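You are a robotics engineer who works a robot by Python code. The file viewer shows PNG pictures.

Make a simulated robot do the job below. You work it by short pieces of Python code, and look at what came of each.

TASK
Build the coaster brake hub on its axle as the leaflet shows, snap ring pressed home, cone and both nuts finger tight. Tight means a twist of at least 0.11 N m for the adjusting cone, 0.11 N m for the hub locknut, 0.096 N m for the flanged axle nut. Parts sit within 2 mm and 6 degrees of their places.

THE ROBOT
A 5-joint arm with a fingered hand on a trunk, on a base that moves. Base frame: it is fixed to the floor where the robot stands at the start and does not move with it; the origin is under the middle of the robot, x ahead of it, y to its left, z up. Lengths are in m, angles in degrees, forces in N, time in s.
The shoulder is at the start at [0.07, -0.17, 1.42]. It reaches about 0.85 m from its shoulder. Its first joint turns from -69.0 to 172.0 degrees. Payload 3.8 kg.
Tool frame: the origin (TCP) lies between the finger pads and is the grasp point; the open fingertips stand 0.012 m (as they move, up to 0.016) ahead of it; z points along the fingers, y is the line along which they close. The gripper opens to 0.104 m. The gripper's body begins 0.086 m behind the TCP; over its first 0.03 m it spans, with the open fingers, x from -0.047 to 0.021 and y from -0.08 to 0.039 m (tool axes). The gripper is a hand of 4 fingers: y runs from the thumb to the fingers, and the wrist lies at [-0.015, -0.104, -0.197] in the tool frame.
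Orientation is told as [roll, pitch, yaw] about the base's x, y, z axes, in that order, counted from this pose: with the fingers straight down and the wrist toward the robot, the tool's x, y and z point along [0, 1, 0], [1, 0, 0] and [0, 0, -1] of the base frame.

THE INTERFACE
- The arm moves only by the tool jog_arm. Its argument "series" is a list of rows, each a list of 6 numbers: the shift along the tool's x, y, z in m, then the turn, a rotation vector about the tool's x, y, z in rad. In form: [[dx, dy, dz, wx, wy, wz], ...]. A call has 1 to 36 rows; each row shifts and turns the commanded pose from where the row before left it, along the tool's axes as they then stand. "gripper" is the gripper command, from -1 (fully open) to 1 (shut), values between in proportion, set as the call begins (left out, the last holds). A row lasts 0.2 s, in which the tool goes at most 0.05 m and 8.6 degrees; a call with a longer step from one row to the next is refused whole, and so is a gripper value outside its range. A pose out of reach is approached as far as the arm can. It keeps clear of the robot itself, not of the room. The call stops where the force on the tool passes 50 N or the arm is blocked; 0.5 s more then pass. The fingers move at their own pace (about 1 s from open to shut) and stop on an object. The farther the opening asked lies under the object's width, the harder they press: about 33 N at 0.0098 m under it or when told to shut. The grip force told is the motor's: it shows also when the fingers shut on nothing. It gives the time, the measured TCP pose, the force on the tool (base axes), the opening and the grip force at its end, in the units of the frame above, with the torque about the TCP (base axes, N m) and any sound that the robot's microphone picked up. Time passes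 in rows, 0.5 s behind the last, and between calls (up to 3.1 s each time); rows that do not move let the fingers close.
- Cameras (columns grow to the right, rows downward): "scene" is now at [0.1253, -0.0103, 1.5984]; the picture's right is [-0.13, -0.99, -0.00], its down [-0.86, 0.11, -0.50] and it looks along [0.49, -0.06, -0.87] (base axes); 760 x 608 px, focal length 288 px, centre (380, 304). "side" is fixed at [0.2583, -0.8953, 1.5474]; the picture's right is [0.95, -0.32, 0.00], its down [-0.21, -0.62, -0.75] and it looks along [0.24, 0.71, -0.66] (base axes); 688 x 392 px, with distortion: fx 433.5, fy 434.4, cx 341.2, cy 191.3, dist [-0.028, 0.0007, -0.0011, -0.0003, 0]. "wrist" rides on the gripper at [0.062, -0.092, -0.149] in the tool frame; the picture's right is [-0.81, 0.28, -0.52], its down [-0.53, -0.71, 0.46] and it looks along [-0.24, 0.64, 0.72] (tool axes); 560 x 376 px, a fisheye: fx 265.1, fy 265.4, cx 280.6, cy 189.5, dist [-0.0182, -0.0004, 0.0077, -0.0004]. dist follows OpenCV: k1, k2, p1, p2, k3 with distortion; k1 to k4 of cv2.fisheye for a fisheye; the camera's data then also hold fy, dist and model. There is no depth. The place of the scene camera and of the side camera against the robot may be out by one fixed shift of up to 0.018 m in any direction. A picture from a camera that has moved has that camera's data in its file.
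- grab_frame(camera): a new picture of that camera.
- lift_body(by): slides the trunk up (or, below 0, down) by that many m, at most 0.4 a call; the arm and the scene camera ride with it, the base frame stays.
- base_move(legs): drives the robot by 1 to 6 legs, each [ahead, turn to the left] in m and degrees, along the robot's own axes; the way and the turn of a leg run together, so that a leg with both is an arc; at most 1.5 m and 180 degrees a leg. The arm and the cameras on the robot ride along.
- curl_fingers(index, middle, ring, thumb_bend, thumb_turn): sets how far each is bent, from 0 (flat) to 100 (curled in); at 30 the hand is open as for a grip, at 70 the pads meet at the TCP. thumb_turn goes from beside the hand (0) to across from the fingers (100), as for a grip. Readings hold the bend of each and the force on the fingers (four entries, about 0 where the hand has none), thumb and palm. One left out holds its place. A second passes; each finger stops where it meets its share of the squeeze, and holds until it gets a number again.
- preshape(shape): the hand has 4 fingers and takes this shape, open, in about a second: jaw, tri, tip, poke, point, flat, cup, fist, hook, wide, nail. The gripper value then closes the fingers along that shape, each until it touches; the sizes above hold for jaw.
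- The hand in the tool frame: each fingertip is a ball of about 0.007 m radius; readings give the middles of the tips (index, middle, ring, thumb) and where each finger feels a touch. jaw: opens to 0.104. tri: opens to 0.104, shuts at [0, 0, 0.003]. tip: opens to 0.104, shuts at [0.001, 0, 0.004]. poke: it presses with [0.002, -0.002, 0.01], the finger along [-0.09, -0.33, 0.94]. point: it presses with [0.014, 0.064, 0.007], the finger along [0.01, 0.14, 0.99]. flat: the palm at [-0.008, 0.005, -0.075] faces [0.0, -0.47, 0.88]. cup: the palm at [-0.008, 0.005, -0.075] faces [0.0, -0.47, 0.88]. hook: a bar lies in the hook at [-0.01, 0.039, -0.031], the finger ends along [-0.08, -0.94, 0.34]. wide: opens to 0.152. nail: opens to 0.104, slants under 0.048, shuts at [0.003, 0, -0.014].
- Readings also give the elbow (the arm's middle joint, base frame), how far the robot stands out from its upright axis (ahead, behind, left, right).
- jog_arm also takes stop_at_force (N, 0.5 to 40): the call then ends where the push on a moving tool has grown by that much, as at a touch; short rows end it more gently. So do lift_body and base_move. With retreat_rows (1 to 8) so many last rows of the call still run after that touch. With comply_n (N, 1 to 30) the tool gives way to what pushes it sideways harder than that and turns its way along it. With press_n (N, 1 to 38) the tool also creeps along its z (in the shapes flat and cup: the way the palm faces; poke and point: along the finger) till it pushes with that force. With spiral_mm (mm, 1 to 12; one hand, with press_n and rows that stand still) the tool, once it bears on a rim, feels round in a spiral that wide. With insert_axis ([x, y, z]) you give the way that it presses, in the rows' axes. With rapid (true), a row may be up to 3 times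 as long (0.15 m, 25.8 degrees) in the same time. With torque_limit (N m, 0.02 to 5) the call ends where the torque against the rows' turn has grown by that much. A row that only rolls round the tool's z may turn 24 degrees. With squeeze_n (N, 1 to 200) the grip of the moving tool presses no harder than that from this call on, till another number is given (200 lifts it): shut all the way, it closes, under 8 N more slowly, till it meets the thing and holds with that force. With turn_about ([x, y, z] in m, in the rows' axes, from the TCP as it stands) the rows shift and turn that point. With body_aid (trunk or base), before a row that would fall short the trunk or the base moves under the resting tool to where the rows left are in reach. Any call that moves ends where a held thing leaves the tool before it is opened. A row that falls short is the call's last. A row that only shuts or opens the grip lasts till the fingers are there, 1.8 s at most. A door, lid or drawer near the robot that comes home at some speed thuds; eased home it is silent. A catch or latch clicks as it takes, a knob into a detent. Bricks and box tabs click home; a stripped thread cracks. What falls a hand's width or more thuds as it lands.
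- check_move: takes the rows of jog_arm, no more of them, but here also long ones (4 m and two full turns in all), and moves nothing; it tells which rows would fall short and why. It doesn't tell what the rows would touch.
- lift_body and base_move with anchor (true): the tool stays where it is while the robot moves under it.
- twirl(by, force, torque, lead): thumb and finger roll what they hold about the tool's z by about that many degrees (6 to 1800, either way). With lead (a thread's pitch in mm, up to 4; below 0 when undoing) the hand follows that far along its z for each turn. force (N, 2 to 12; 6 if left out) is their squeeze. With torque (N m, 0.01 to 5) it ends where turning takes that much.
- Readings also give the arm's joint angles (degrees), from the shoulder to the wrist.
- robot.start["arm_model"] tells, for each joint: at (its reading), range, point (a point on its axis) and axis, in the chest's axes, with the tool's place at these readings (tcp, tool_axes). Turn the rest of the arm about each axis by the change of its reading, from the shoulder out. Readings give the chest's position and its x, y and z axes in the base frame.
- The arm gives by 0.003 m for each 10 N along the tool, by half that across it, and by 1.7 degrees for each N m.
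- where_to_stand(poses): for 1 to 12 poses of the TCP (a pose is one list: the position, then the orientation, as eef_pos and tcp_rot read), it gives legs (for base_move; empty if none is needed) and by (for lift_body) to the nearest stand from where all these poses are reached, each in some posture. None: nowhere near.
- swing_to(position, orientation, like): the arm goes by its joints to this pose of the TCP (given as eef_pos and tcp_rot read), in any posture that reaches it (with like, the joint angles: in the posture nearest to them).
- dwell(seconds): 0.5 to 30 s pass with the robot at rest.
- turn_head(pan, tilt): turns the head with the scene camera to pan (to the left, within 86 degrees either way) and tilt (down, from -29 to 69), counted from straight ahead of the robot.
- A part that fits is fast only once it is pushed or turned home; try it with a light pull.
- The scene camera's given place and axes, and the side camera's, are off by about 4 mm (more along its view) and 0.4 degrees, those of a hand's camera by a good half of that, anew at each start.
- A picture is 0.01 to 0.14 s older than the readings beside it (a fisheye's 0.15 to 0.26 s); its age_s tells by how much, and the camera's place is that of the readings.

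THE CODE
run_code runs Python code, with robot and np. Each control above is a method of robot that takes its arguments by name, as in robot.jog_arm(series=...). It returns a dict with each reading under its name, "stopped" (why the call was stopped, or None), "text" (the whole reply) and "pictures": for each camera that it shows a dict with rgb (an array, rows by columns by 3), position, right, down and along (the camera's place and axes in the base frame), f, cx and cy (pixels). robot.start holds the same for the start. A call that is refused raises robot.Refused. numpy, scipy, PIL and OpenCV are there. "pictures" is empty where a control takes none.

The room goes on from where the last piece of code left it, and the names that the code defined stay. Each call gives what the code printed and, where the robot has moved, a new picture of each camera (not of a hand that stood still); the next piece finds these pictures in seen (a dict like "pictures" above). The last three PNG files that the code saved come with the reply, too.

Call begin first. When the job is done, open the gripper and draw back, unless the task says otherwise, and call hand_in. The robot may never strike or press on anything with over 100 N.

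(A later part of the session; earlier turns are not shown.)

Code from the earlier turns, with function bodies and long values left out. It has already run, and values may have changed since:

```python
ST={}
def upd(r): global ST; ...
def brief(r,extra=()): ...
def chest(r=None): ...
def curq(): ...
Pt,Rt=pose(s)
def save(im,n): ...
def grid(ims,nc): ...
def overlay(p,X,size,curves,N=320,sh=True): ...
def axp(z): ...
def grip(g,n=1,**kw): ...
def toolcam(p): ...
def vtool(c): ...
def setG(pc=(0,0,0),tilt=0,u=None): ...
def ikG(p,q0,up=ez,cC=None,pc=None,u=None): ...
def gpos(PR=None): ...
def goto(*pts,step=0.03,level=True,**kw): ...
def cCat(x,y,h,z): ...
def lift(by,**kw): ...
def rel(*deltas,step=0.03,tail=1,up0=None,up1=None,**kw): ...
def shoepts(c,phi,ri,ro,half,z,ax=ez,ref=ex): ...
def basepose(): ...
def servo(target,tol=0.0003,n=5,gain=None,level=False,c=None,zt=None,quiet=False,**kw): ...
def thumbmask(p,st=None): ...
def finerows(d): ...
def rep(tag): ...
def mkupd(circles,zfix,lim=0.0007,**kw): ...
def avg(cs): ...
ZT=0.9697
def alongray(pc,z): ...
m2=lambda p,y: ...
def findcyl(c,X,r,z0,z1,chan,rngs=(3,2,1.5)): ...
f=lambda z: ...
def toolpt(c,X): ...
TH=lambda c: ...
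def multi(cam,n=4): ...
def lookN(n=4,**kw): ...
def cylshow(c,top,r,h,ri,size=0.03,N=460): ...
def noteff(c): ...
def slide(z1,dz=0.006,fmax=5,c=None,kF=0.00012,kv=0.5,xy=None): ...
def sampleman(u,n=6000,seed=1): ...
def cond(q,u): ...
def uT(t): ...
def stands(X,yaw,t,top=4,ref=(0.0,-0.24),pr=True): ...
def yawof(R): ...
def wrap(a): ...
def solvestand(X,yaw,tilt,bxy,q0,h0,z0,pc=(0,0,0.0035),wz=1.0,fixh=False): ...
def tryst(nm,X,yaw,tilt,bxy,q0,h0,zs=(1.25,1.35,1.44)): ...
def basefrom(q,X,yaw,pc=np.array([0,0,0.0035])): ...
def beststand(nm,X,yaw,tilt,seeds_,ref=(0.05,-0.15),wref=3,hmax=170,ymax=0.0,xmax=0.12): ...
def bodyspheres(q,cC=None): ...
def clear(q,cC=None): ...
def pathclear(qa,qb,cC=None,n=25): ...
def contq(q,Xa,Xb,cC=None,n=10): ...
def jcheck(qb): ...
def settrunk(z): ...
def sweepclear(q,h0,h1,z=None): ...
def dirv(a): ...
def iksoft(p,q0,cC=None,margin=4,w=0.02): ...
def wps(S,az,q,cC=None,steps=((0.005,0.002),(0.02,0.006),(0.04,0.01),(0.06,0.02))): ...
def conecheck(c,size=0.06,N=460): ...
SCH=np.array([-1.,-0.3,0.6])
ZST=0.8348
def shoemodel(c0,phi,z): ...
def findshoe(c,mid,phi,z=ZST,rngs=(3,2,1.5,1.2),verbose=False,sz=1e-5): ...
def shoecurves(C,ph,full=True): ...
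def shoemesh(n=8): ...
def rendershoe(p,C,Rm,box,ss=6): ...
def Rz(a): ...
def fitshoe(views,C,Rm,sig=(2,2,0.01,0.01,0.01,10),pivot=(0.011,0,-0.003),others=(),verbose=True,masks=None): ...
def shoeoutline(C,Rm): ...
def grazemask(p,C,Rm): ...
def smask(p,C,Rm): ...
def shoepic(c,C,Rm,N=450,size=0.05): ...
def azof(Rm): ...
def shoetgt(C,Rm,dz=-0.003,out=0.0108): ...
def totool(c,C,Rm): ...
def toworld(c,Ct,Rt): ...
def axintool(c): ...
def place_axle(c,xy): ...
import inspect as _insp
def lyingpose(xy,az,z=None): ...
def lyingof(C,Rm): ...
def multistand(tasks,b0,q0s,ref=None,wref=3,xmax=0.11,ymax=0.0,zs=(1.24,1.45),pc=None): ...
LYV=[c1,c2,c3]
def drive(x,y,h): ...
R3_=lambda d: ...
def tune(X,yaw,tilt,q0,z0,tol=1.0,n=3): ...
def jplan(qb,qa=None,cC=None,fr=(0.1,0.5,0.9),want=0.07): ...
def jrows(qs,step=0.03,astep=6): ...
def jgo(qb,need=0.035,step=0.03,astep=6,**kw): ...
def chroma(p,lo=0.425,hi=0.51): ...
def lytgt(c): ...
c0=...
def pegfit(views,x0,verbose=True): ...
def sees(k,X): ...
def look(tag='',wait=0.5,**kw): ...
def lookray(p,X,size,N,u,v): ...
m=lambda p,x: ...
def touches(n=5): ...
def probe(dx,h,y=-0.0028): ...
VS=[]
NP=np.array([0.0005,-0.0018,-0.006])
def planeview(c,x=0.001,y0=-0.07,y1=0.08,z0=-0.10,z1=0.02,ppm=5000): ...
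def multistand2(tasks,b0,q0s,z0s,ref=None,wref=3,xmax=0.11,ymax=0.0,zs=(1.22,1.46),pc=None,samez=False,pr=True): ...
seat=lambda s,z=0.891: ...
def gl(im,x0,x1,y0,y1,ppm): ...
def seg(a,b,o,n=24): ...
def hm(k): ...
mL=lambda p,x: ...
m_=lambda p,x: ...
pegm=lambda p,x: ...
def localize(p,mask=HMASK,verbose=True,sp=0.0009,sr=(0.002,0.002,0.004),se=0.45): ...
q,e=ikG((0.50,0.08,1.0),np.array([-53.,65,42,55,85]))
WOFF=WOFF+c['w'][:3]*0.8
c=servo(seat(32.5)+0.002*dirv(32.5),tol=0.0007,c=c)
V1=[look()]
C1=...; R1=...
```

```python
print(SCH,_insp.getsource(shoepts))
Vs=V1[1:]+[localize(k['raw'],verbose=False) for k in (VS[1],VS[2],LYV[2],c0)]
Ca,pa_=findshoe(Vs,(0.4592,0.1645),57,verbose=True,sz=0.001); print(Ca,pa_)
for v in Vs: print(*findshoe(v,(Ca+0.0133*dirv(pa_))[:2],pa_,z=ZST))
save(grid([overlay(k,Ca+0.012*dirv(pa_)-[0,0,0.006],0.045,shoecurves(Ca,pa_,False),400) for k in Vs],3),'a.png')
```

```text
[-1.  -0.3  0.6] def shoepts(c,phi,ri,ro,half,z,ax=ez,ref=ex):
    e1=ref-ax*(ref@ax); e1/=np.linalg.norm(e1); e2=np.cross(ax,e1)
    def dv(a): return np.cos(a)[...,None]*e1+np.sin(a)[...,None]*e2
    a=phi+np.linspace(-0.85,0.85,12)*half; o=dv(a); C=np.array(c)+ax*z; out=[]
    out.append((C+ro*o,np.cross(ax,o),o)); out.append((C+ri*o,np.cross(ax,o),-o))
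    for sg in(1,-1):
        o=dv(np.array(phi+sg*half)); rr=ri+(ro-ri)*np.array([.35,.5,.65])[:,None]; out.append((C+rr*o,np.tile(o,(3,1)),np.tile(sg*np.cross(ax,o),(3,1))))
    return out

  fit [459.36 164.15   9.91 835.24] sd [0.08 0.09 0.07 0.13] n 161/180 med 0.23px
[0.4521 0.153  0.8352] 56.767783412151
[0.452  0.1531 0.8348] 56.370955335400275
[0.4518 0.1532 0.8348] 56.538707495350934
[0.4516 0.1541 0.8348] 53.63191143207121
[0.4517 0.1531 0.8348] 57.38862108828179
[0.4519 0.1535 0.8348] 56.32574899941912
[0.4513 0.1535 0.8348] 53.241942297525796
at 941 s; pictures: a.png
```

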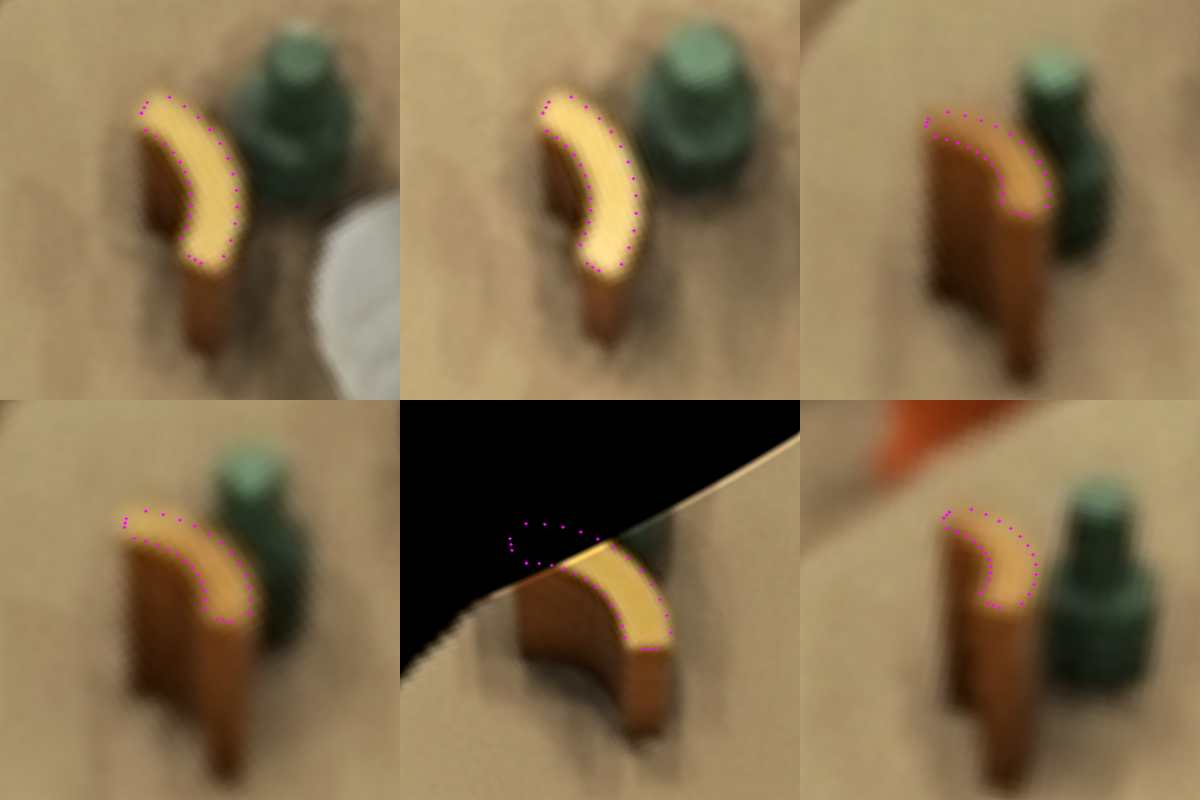

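```python
C1=np.array([0.4519,0.1532,0.8349]); ph1=56.5; R1=Rz(ph1)
NT=np.array([-0.0003,-0.0022,-0.0075]); setG(NT,14); T1=C1+0.0101*dirv(ph1)
WOFF=WOFF+V1[-1]['w'][:3]*0.7
qf,_,zf,ef=solvestand(T1-WOFF,ph1+90,14,basepose()[:2],curq(),basepose()[2],1.22,pc=NT,wz=0.01,fixh=True); print(np.round(qf),zf,ef)
grip(0.47,n=2); print(ST['opening'])
goto(T1-WOFF+[0,0,chest()[0][2]-zf+0.012],step=0.015); settrunk(zf+0.001); c=look()
c=servo(T1+[0,0,0.006],tol=0.0006,c=c,level=True); print('yaw',yawof(vtool(c)[1]),c['n'],c['ne'],c['sd'])
Cx,px=findshoe(c,(C1+0.0133*dirv(ph1))[:2],ph1,z=ZST,verbose=True); print(Cx,px)
save(overlay(c,T1,0.06,shoecurves(C1,ph1,False),500),'a.png')
```

```text
[-58.  81.  39.  70.  79.] 1.2186915531487332 0.0023980730759235337
0.0283
 loc n=17+79 med=0.70 w=[ 0.1 -0.4 -1.2 -2.7  0.2 -3.5] sdTCP=[0.15 0.08 0.26]
  servo 0: err mm [ 1.04  3.79 -8.34] tilt deg [ 0.12 -0.06] n 17 F [0.2, -0.6, 0.9] 
  servo 1: err mm [ 0.46 -0.24 -0.5 ] tilt deg [0.27 0.08] n 16 F [0.7, 0.1, 0.3] 
yaw 147.13575642928214 16 77 [0.1486 0.0724 0.2572]
  fit [459.93 164.11   9.53 834.8 ] sd [0.13 0.12 0.16 0.01] n 20/30 med 0.10px
[0.4522 0.1533 0.8348] 54.576643263390785
at 946 s; pictures: scene, wrist, side, a.png
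```

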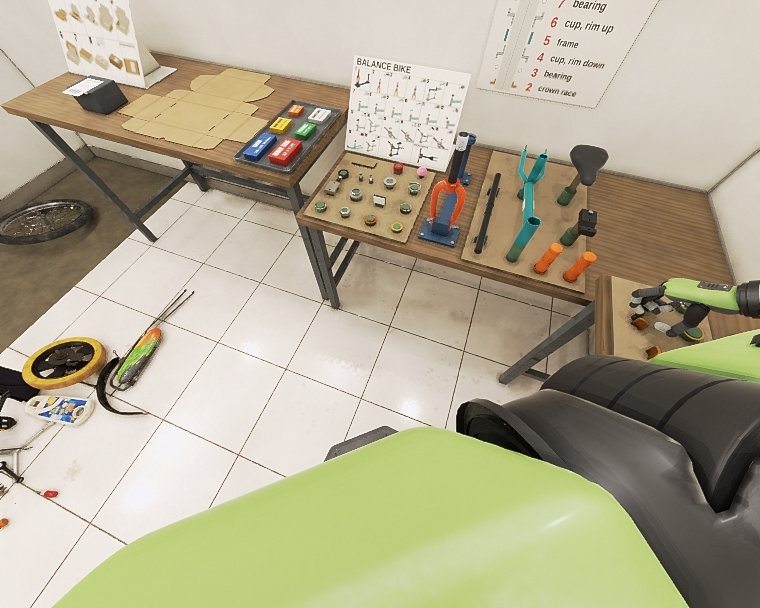

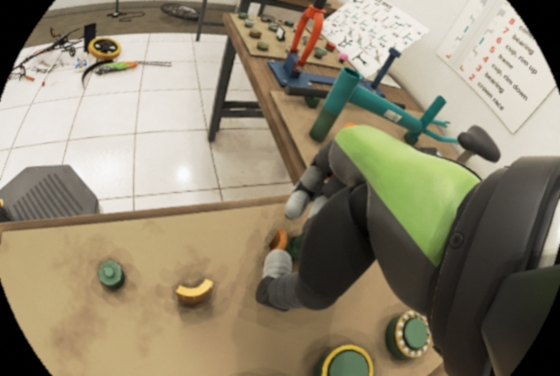

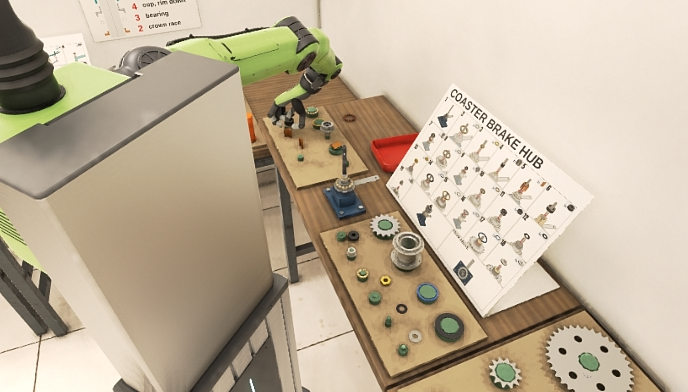

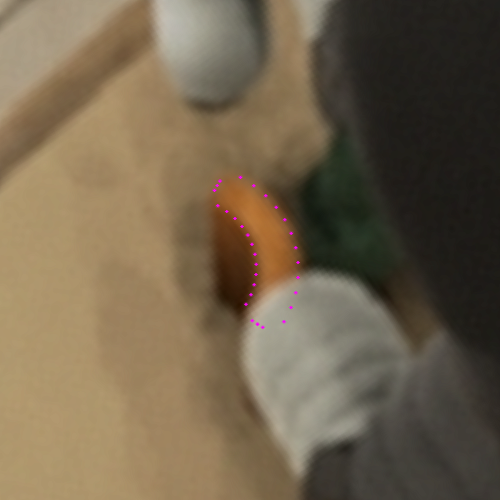

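```python
T1=C1+0.0101*dirv(ph1)+[0.0002,0,0]
c=servo(T1+[0,0,0.0015],tol=0.0005,c=c,n=2)
c=servo(T1,tol=0.00045,zt=0.0003,c=c,n=8); e=T1-gpos(vtool(c))[0]; print(ST['finger forces'])
if abs(e[2])<0.0004 and np.hypot(*e[:2])<0.0007:
    r=grip(1,n=3,squeeze_n=4); brief(r,['finger forces','fingertips','touch']); print(touches(5)); ca=look(); print(np.round(toolpt(ca,T1)*1000,2),ST['opening'],ST['finger forces'])
    save(np.hstack([overlay(k,T1,0.05,shoecurves(C1,ph1,False),500) for k in (c,ca)]),'a.png')
```

```text
servo 0: err mm [ 0.66 -0.24 -5.  ] tilt deg [0.27 0.08] n 16 F [0.7, 0.1, 0.3] 
  servo 1: err mm [ 0.18  0.1  -0.54] tilt deg [0.25 0.07] n 15 F [-1.5, -0.6, 0.0] 
  servo 0: err mm [ 0.18  0.1  -2.04] tilt deg [0.25 0.07] n 15 F [-1.5, -0.6, 0.0] 
  servo 1: err mm [-0.07  0.01 -0.75] tilt deg [0.26 0.02] n 15 F [0.5, 0.0, -1.0] 
  servo 2: err mm [-0.18 -0.3  -0.35] tilt deg [0.34 0.13] n 13 F [0.3, -0.7, -0.3] 
  servo 3: err mm [ 0.23 -0.32 -0.04] tilt deg [0.34 0.16] n 13 F [-0.4, 0.0, 0.6] 
[0.0, 0.0, 0.0, 0.0, 0.0, 0.1]
time:952.1 | stopped:None | eef_pos:[0.4582, 0.1635, 0.8268] | tcp_rot:[14.0, -0.3, 144.7] | ft_force:[0.4, 0.7, 0.3] | ft_torque:[0.03, 0.02, -0.01] | opening:0.013 | grip_force:4.2 | finger forces:[0.0, 0.0, 0.0, 0.1, 0.0, 0.0] | fingertips:[[0.003, 0.0137, -0.0143], [-0.0089, -0.0045, -0.0482], [-0.025, -0.0073, -0.0554], [0.0026, -0.0115, -0.0165]] | touch:None
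(array([  3.2,   2.9, -10.2]), array([  0.6,  -1.5, -10.3]), array([ 0.2,  0.2, -2. ]))
 loc n=13+76 med=0.62 w=[ 0.  -1.2 -0.4 -2.9  0.3 -1.4] sdTCP=[0.15 0.07 0.26]
[-0.48 -2.23 -7.11] 0.0001 [0.0, 0.0, 0.1, 0.0, 0.0, 0.0]
at 956 s; pictures: scene, wrist, side, a.png
```

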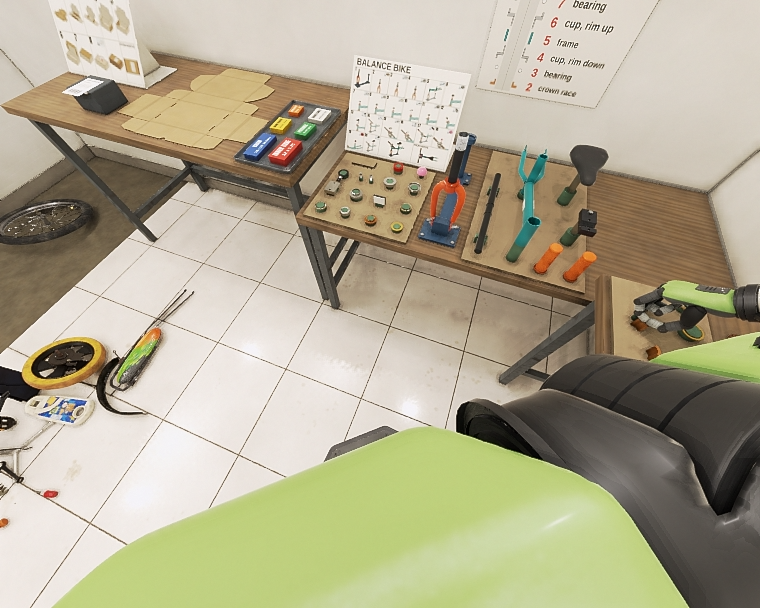

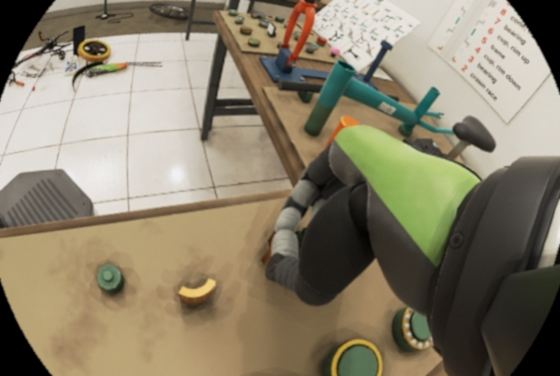

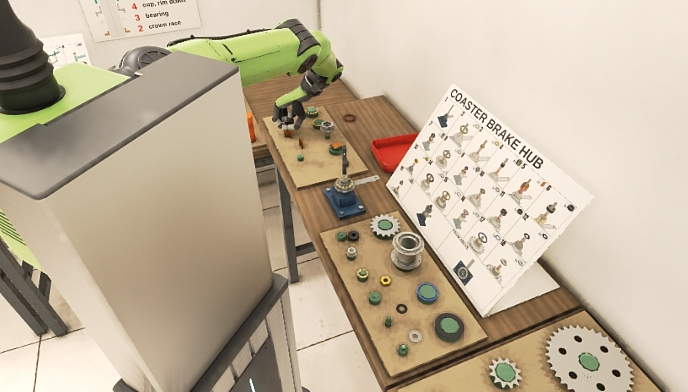

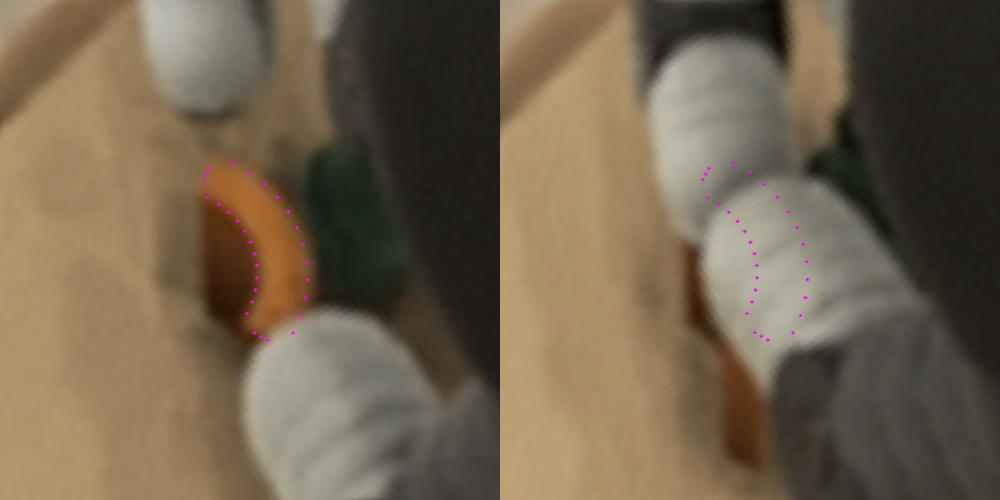

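```python
print(ST['fingertips'],ST['bend'])
rel((0,0,0.008),step=0.004,soft=True); grip(0.47,n=2); rel((0.008,0.012,0),step=0.01); c=look()
Cx,px=findshoe(c,(C1+0.0133*dirv(ph1))[:2],ph1,z=ZST,verbose=True); print(Cx,px,Cx-C1)
save(overlay(c,T1,0.05,shoecurves(C1,ph1,False),500),'a.png')
TT=[]
for g in (0.3,0.45,0.55,0.62,0.7,0.78,0.86,0.5,0.6,0.66,0.74,0.56,0.64):
    r=grip(g,n=2); T=np.array(r['fingertips'])*1000; TT.append((g,r['opening'],T[0],T[3]))
for t in sorted(TT,key=lambda t:t[0]): print(*t)
grip(0.47,n=2)
```

```text
[[0.0051, 0.0042, -0.0146], [-0.0086, -0.0043, -0.0537], [-0.025, -0.0059, -0.0612], [0.0021, -0.0072, -0.0158]] [76.0, 97.0, 99.0, 50.0, 100.0]
STOPPED stopped in row 3: the held thing left the tool; the commanded pose is now the measured one None
 loc n=11+74 med=0.48 w=[ 0.8 -1.5  0.8 -3.  -0.5 -1.2] sdTCP=[0.15 0.08 0.27]
  fit [458.77 161.61   9.47 834.8 ] sd [0.11 0.09 0.11 0.01] n 30/30 med 0.16px
[0.451  0.1508 0.8348] 54.265032081249814 [-0.0009 -0.0024 -0.0001]
0.3 0.0353 [  2.   24.8 -13.2] [  1.4 -26.6 -14.9]
0.45 0.0288 [  2.3  22.1 -14. ] [  2.3 -22.  -15.2]
0.5 0.0257 [  3.2  20.8 -12.9] [  3.3 -21.9 -15. ]
0.55 0.023 [  1.9  18.8 -13.9] [  2.1 -19.1 -15.9]
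0.56 0.0218 [  2.1  18.2 -13.3] [  2.6 -19.  -15.1]
0.6 0.0214 [  3.7  17.5 -13.7] [  3.1 -18.2 -14.2]
0.62 0.0193 [  2.3  16.6 -13.4] [  2.4 -17.5 -15.7]
0.64 0.0187 [  2.7  16.1 -14.1] [  2.7 -16.8 -15.9]
0.66 0.0175 [  3.2  16.1 -13.1] [  3.  -16.7 -15. ]
0.7 0.0155 [  2.9  13.8 -13.7] [  2.  -15.1 -16.1]
0.74 0.0129 [  3.1  13.  -14.3] [  3.2 -14.1 -14.7]
0.78 0.011 [  3.7  11.7 -14.1] [  1.9 -13.6 -14.9]
0.86 0.0074 [  4.1  11.4 -13.5] [  1.3 -11.9 -15.4]
at 973 s; pictures: scene, wrist, side, a.png
```

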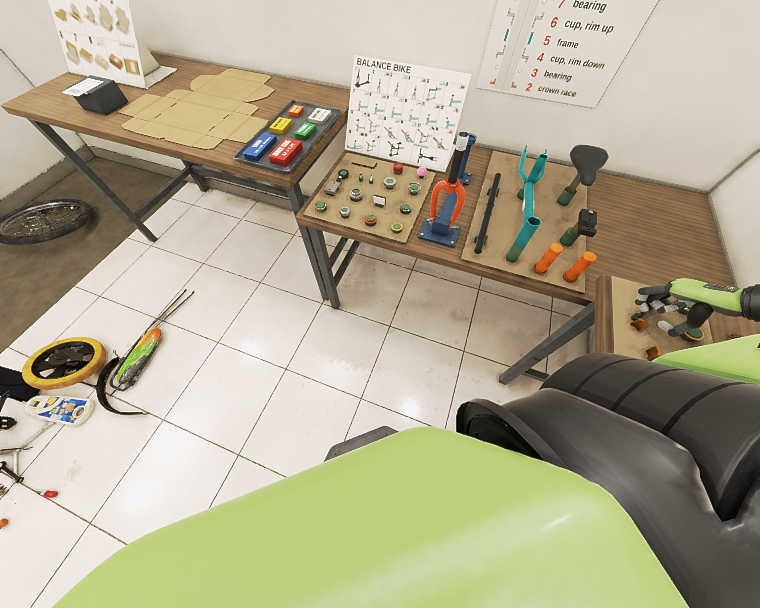

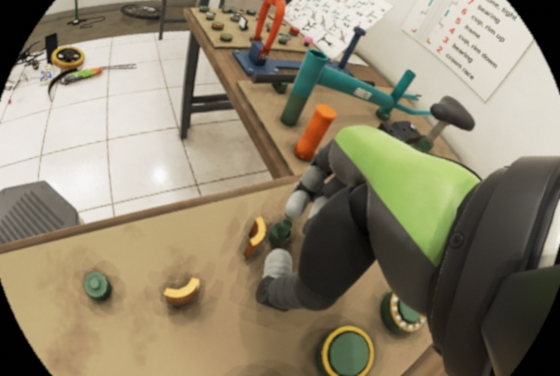

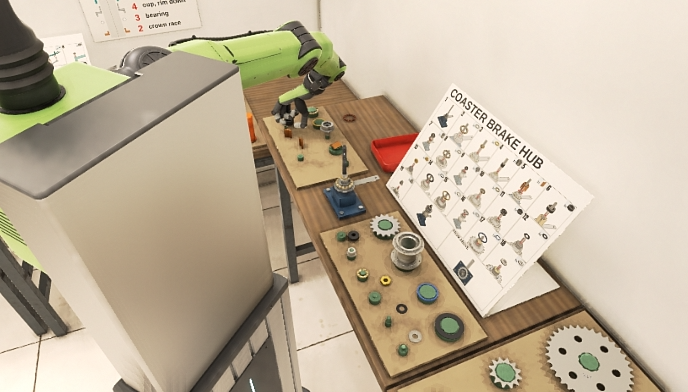

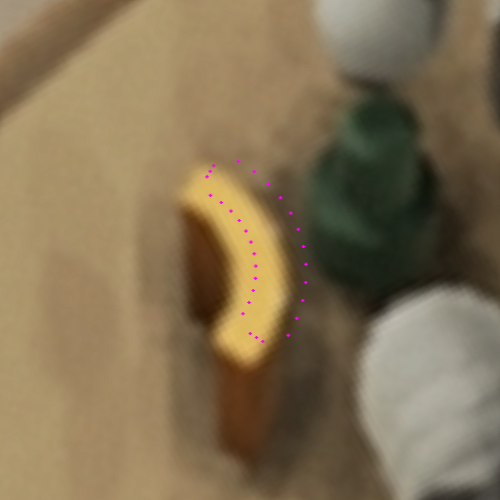

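```python
v=[c]; rel((0.006,0.012,0.002),step=0.01); v.append(look())
Cx,px=findshoe(v,(Cx+0.0133*dirv(px))[:2],px,z=ZST,verbose=True); C1=Cx.copy(); C1[2]=0.8349; ph1=px; print(C1,ph1)
NT=np.array([-0.0005,-0.0022,-0.0086]); T1=C1+0.0101*dirv(ph1)
qf,_,zf,ef=solvestand(T1-WOFF,ph1+90,10,basepose()[:2],curq(),basepose()[2],1.22,pc=NT,wz=0.01,fixh=True); print(np.round(qf),zf,ef,chest()[0])
settrunk(zf); setG(NT,10); goto(T1-WOFF+[0,0,0.012],step=0.01)
c=servo(T1+[0,0,0.005],tol=0.0006,level=True); print('yaw',yawof(vtool(c)[1]))
c=servo(T1+[0,0,0.0015],tol=0.0005,c=c,n=2)
c=servo(T1,tol=0.00045,zt=0.0003,c=c,n=8); e=T1-gpos(vtool(c))[0]; print(ST['finger forces'],'yaw',yawof(vtool(c)[1]))
Cx,px=findshoe(c,(C1+0.0133*dirv(ph1))[:2],ph1,z=ZST,verbose=True); print(np.round(toolpt(c,Cx+0.0101*dirv(px))*1000,2))
save(overlay(c,T1,0.05,shoecurves(C1,ph1,False),500),'a.png')
```

```text
loc n=8+72 med=0.49 w=[ 0.1 -0.5 -0.7 -2.   0.5 -0.5] sdTCP=[0.18 0.09 0.31]
  fit [458.66 161.72   9.57 834.8 ] sd [0.08 0.06 0.08 0.01] n 59/60 med 0.13px
[0.451  0.1509 0.8349] 54.826614390269
[-57.  79.  44.  61.  75.] 1.250131408364285 0.002093467825222969 [ 0.1087 -0.4235  1.2199]
  servo 0: err mm [ 1.04  2.6  -7.19] tilt deg [ 0.   -0.09] n 16 F [0.2, 0.5, -0.2] 
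  servo 1: err mm [ 0.52  0.13 -1.88] tilt deg [ 0.3 -0.1] n 16 F [0.0, -0.1, -0.6] 
  servo 2: err mm [ 0.26  0.54 -0.16] tilt deg [-0.06  0.15] n 15 F [0.8, 0.7, 0.3] 
  servo 3: err mm [-0.76  0.    0.17] tilt deg [0.16 0.4 ] n 16 F [0.3, -0.5, 0.4] 
  servo 4: err mm [ 0.67 -0.45 -0.17] tilt deg [-0.19 -0.13] n 15 F [-0.2, 0.4, 0.5] 
  servo 5: err mm [ 0.66 -0.54 -0.25] tilt deg [-0.18 -0.13] n 15 F [0.5, 0.2, 0.1] 
yaw 145.74523437439404
  servo 0: err mm [ 0.66 -0.54 -3.75] tilt deg [-0.18 -0.13] n 15 F [0.5, 0.2, 0.1] 
  servo 1: err mm [ 0.41  0.25 -0.07] tilt deg [-0.26 -0.37] n 14 F [-0.4, -0.3, -0.2] 
  servo 0: err mm [ 0.41  0.25 -1.57] tilt deg [-0.26 -0.37] n 14 F [-0.4, -0.3, -0.2] 
  servo 1: err mm [-0.69 -0.31 -0.41] tilt deg [-0.29 -0.41] n 13 F [0.8, 0.1, 0.3] 
  servo 2: err mm [ 0.18  0.04 -0.25] tilt deg [-0.21 -0.35] n 13 F [0.6, 0.0, -0.5] 
[0.0, 0.0, 0.0, 0.0, 0.0, 0.1] yaw 144.15049695468264
  fit [458.43 161.84   9.7  834.8 ] sd [0.11 0.11 0.13 0.01] n 24/30 med 0.13px
[-0.66 -2.12 -8.27]
at 986 s; pictures: scene, wrist, side, a.png
```

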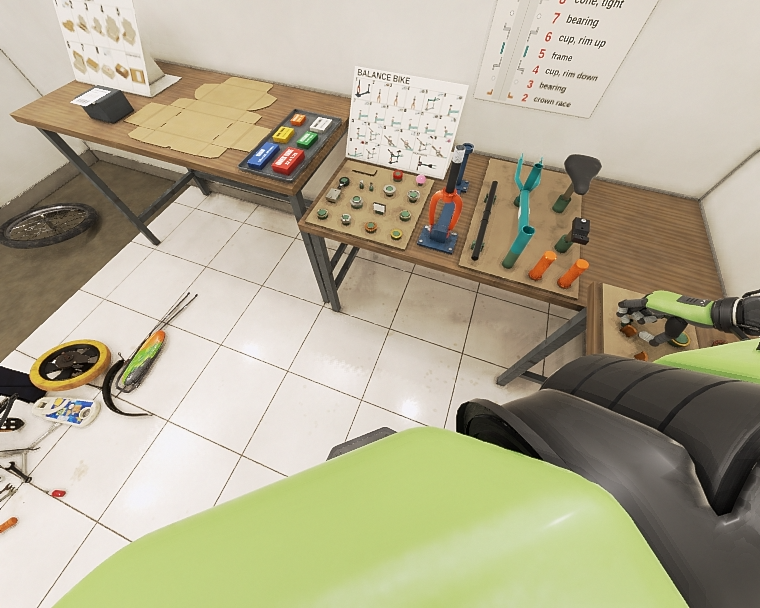

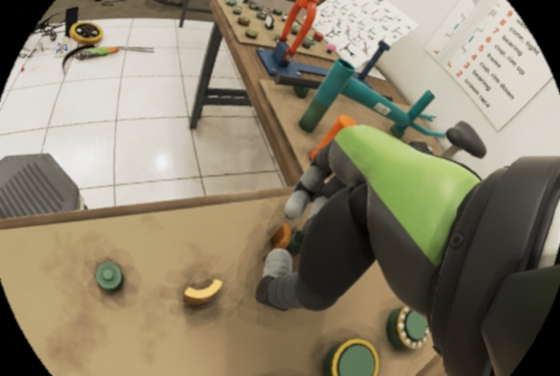

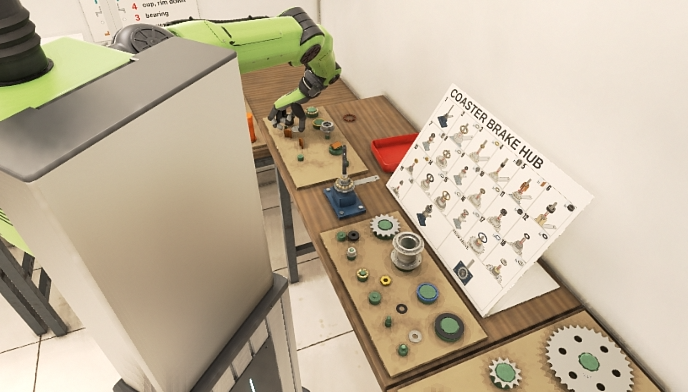

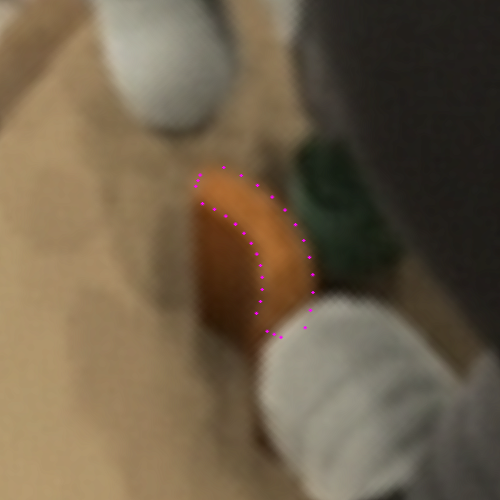

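```python
c=servo(T1,tol=0.00045,zt=0.0002,c=c,n=5)
r=grip(0.66,n=3,squeeze_n=4); brief(r,['finger forces','fingertips','touch']); print(touches(5)); ca=look(); print(np.round(toolpt(ca,T1)*1000,2),ST['opening'],ST['finger forces'],ST['fingertips'])
save(np.hstack([overlay(k,T1,0.05,shoecurves(C1,ph1,False),500) for k in (c,ca)]),'a.png')
```

```text
servo 0: err mm [ 0.18  0.04 -0.25] tilt deg [-0.21 -0.35] n 13 F [0.6, 0.0, -0.5] 
  servo 1: err mm [ 0.15 -0.03 -0.26] tilt deg [-0.21 -0.35] n 13 F [-0.3, 0.4, 0.3] 
  servo 2: err mm [-1.36  0.55 -0.11] tilt deg [-0.25 -0.38] n 14 F [0.7, 0.2, 0.3] 
  servo 3: err mm [ 0.1  -0.01  0.25] tilt deg [-0.29 -0.28] n 12 F [0.1, -0.2, -0.1] 
  servo 4: err mm [0.07 0.04 0.3 ] tilt deg [-0.29 -0.28] n 12 F [-0.3, 0.0, -0.7] 
  servo 5: err mm [0.03 0.03 0.3 ] tilt deg [-0.29 -0.27] n 13 F [0.7, -0.6, 0.2] 
time:993.1 | stopped:None | eef_pos:[0.4584, 0.1623, 0.8268] | tcp_rot:[9.1, 0.1, 144.1] | ft_force:[-0.8, -0.2, 0.9] | ft_torque:[0.0, -0.04, 0.03] | opening:0.0177 | grip_force:2.2 | finger forces:[3.6, 0.0, 0.0, 0.0, 3.5, 0.0] | fingertips:[[0.0031, 0.0163, -0.0129], [-0.0073, -0.003, -0.0525], [-0.0247, -0.0056, -0.0613], [0.002, -0.0182, -0.0156]] | touch:[[0.0026, 0.0122, -0.0065], None, None, [0.0026, -0.0122, -0.0085]]
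(array([ 2.9, 12.1, -7.2]), array([  2.1, -11.9,  -8.1]), array([ 0.3, -0.2, -0.3]))
 loc n=13+74 med=0.55 w=[ 0.3 -1.  -0.2 -3.1  0.4 -0.4] sdTCP=[0.13 0.06 0.25]
[-0.48 -2.18 -8.7 ] 0.0184 [3.0, 0.1, 0.1, 0.1, 2.9, 0.0] [[0.0026, 0.0173, -0.013], [-0.009, -0.0034, -0.0524], [-0.0243, -0.0059, -0.0601], [0.0024, -0.0174, -0.015]]
at 996 s; pictures: scene, wrist, side, a.png
```

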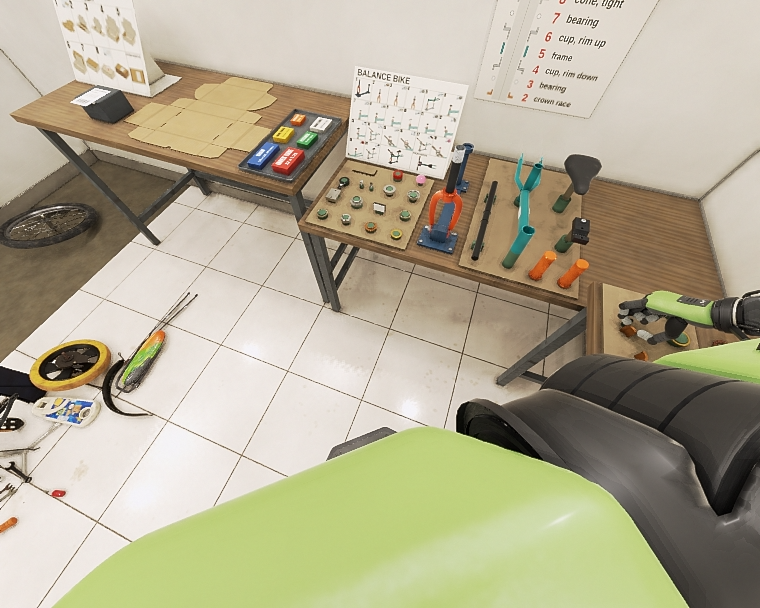

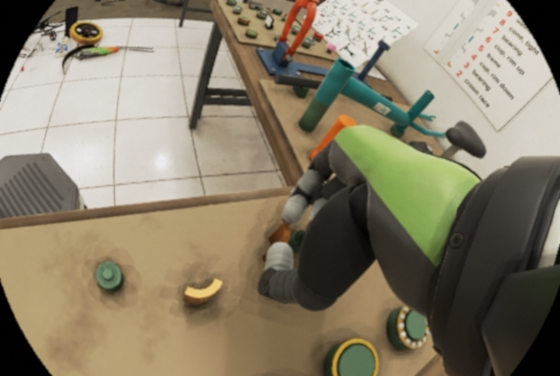

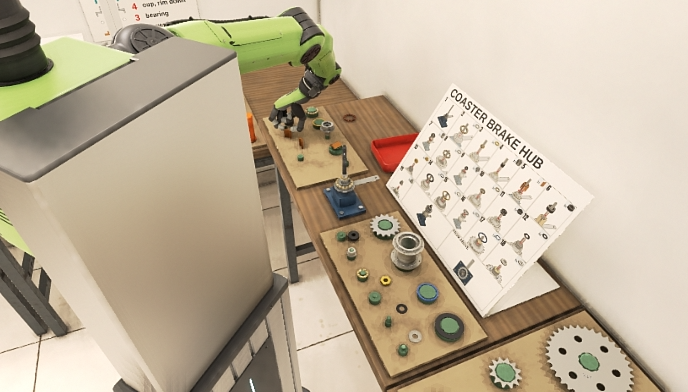

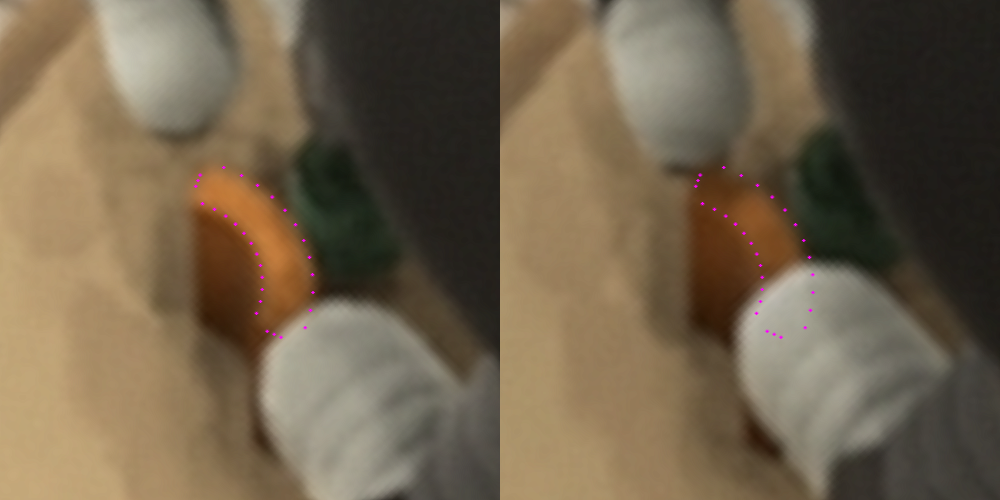

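```python
rel((0,0,0.0025),step=0.0012); cb=look(); print(ST['opening'],ST['finger forces'],touches(4))
upd(robot.dwell(seconds=20)); cc_=look(); print(ST['opening'],ST['finger forces'],touches(4))
P_=gpos(vtool(cb))[0]; print(P_)
save(np.hstack([overlay(k,gpos(vtool(k))[0]-[0,0,0.006],0.05,shoecurves(C1+gpos(vtool(k))[0]-T1,ph1,True),440) for k in (ca,cb,cc_)]),'a.png')
```

```text
loc n=14+73 med=0.69 w=[-0.3 -1.1 -1.3 -2.6  0.4 -2.4] sdTCP=[0.13 0.06 0.24]
0.0186 [2.7, 0.0, 0.0, 0.0, 2.9, 0.0] (array([ 2.6, 11.9, -6.9]), array([  2.2, -12.5,  -8.2]), array([-0. , -0.2,  0.2]))
 loc n=14+73 med=0.65 w=[-0.3 -1.  -1.5 -2.9  0.9 -1.5] sdTCP=[0.14 0.06 0.25]
0.0186 [2.2, 0.0, 0.0, 0.0, 2.2, 0.0] (array([ 2.9, 12.1, -7. ]), array([  2.1, -11.8,  -8.3]), array([ 0.2, -0.1,  0.1]))
[0.4563 0.1589 0.8376]
at 1022 s; pictures: scene, wrist, side, a.png
```

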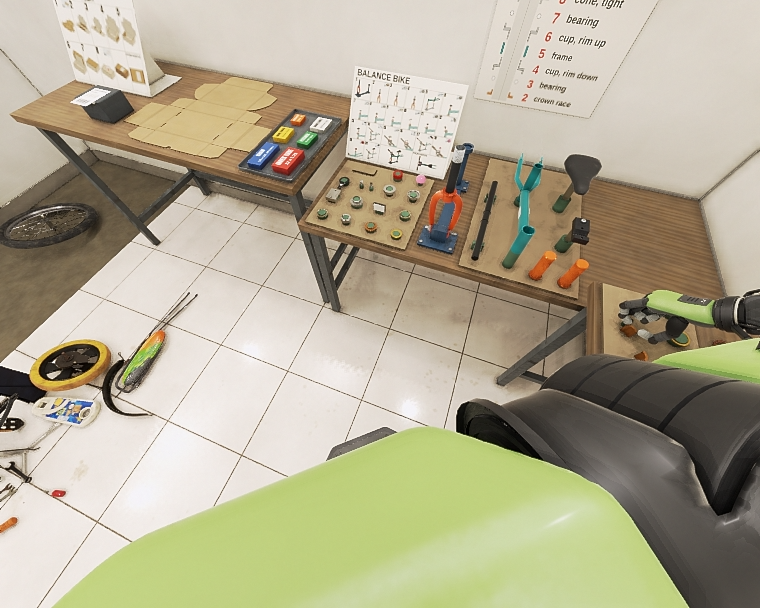

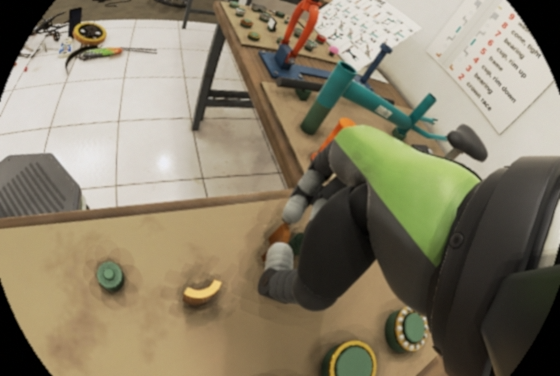

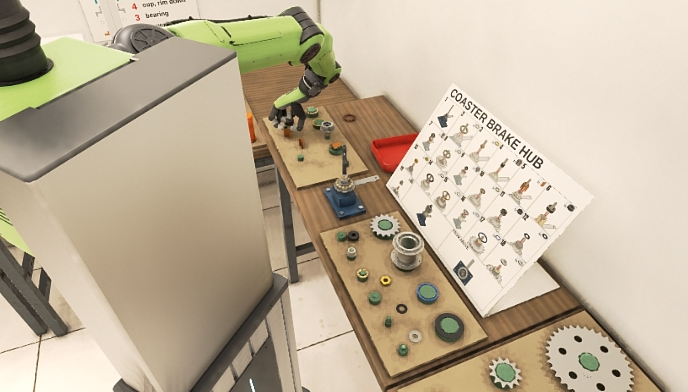

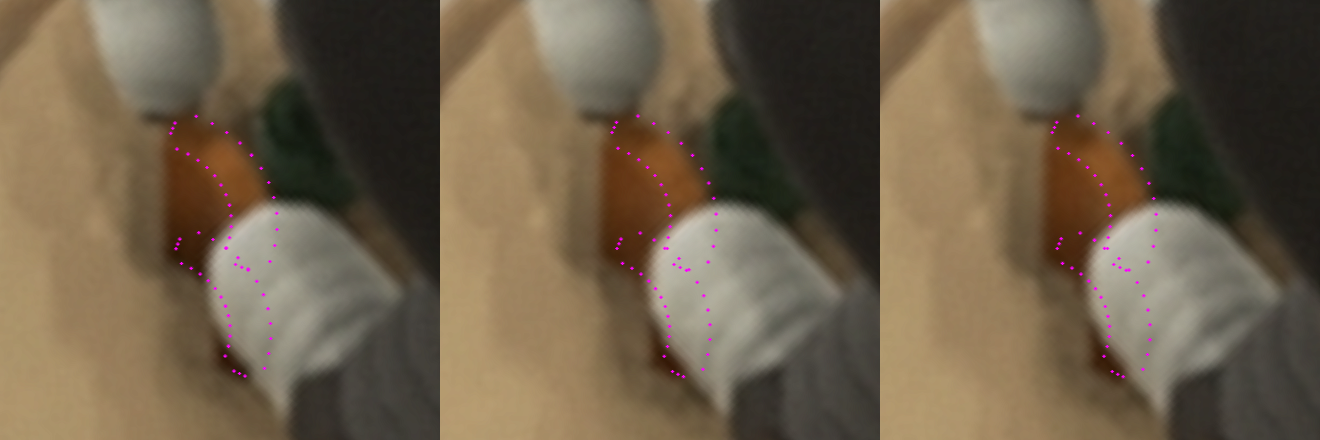

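```python
r=grip(0.75,n=3,squeeze_n=4); brief(r,['finger forces']); cd=look(verbose=False); print(ST['opening'],ST['finger forces'],touches(4))
rel(-0.006*dirv(ph1),0.006*dirv(ph1),step=0.006); rel(-0.006*dirv(ph1+90),0.006*dirv(ph1+90),step=0.006)
ce=look(verbose=False); print(ST['opening'],ST['finger forces'],touches(4))
save(np.hstack([overlay(k,gpos(vtool(k))[0]-[0,0,0.006],0.05,shoecurves(C1+gpos(vtool(k))[0]-T1,ph1,True),440) for k in (cc_,cd,ce)]),'a.png')
```

```text
time:1023.2 | stopped:None | eef_pos:[0.4563, 0.1615, 0.8288] | tcp_rot:[9.4, 0.0, 144.8] | ft_force:[-0.1, -1.2, -0.6] | ft_torque:[0.01, -0.01, 0.0] | opening:0.0184 | grip_force:3.8 | finger forces:[3.5, 0.1, 0.0, 0.1, 3.7, 0.0]
0.0184 [3.6, 0.0, 0.0, 0.0, 3.7, 0.0] (array([ 3. , 12.4, -7.1]), array([  1.2, -11.9,  -7.8]), array([ 0. , -0.1, -0.1]))
0.0173 [3.5, 0.0, 0.0, 0.1, 3.5, 0.1] (array([ 2.8, 11.9, -6.6]), array([  2.1, -12.1,  -7. ]), array([0. , 0.1, 0.3]))
at 1030 s; pictures: scene, wrist, side, a.png
```

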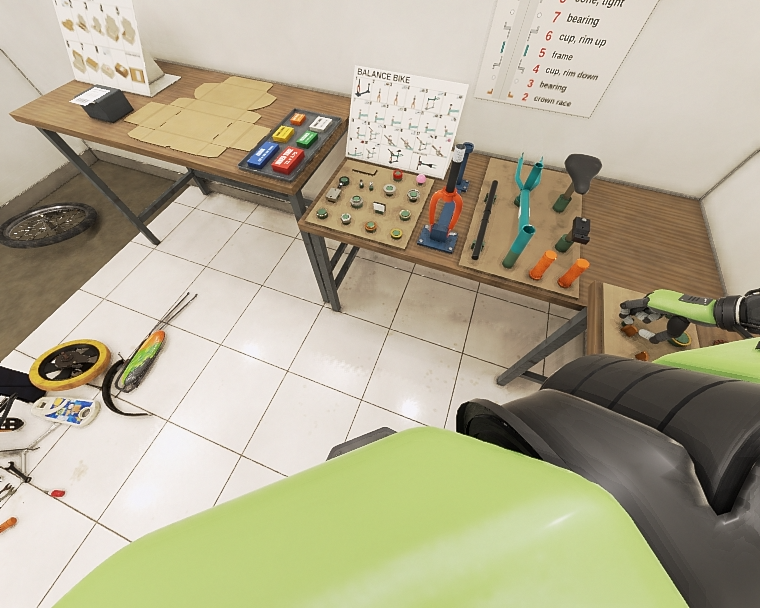

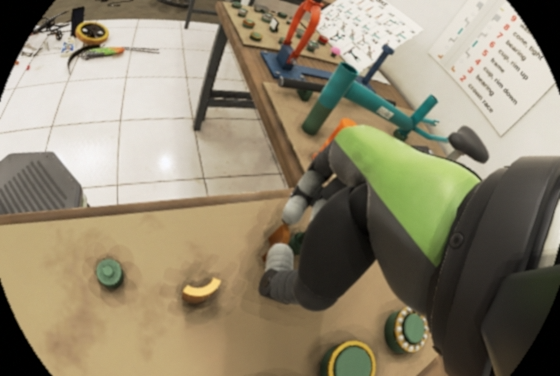

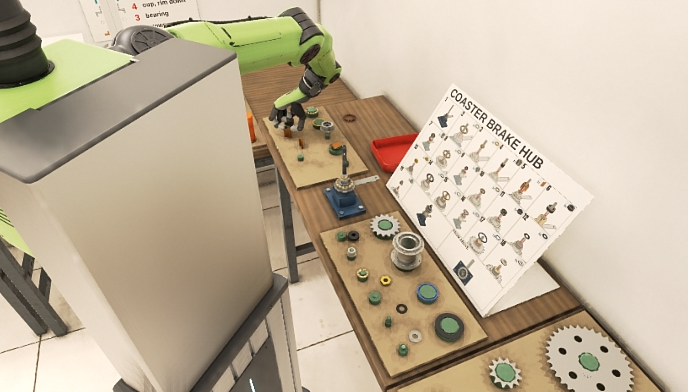

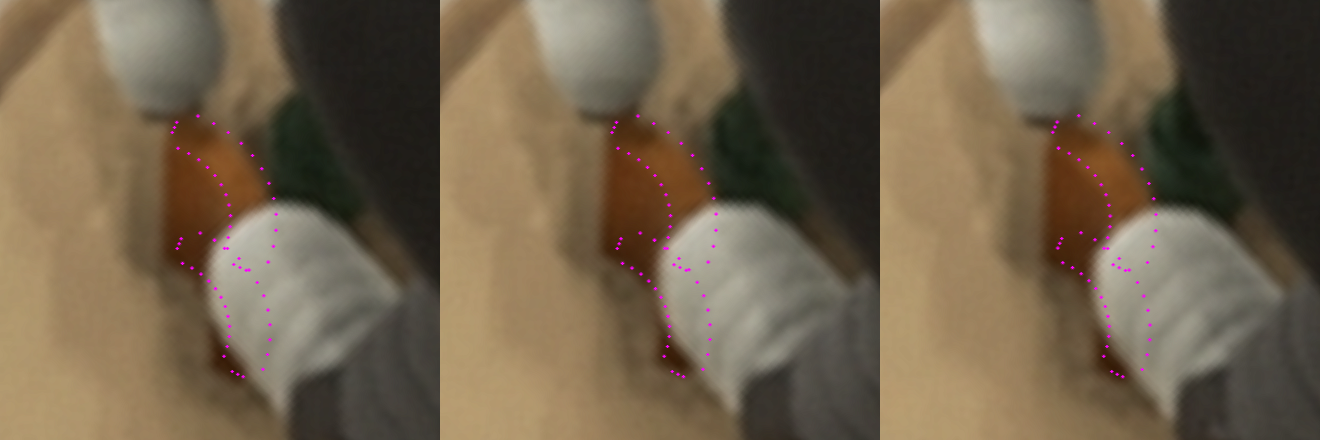

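```python
def hs(tag=''): print(tag,'open',ST['opening'],'ff',ST['finger forces'][0],ST['finger forces'][4],'touch',[None if t is None else np.round(np.array(t)*1000,1).tolist() for t in (ST.get('touch') or [None]*4)][::3],'q',np.round(curq()))
rel((0,0,0.012),step=0.004); lift(0.05); hs('up')
goto((0.50,0.06,0.875),step=0.012); hs('a'); cf=look()
lift(0.06); goto((0.53,0.0,0.872),step=0.012); hs('b'); cg=look()
Ct,Rt=totool(ca,C1,Rz(ph1))
def inhandshoe(views,Ct,Rt,sig=(1.5,0.7,0.4,2,6,3)):
    tcs=[toolcam(k) for k in views]; mks=[thumbmask(k) for k in views]
    for k in range(2): Ct,Rt=fitshoe(tcs,Ct,Rt,sig=sig if k==0 else [s*0.5 for s in sig],pivot=(0.0101,0,-0.002),masks=mks)
    return Ct,Rt
Ct1,Rt1=inhandshoe([cf,cg],Ct,Rt); print(np.round((Ct1+Rt1@[0.0101,0,0])*1000,2),np.round(Rt1,3))
save(grid([shoepic(k,*toworld(k,Ct1,Rt1),400,0.05) for k in (cf,cg)],1),'a.png')
```

```text
up open 0.0172 ff 3.5 3.5 touch [[2.2, 11.6, -7.3], [2.2, -12.0, -7.0]] q [-58.  80.  43.  64.  73.]
Traceback (most recent call last):
  File "code140", line 3, in <module>
    goto((0.50,0.06,0.875),step=0.012); hs('a'); cf=look()
    ~~~~^^^^^^^^^^^^^^^^^^^^^^^^^^^^^^
  File "code29", line 40, in goto
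    return rel(*ds,step=step,up0=um if level else None,**kw)
  File "code40", line 5, in rel
    return run(grows(deltas,step,up0,up1)+[[0]*6]*tail,**kw)
               ~~~~~^^^^^^^^^^^^^^^^^^^^^
  File "code29", line 20, in grows
    b=a+np.array(d,float); qb,e=ikG(b,q,up1); assert e<1e-3,('unreachable',b,e,qb)
                                                     ^^^^^^
AssertionError: ('unreachable', array([0.5  , 0.06 , 0.875]), np.float64(0.007022113277373941), array([-66.    ,  74.0616,  43.3502,  72.8523,  54.7169]))
at 1032 s; pictures: scene, wrist, side
```

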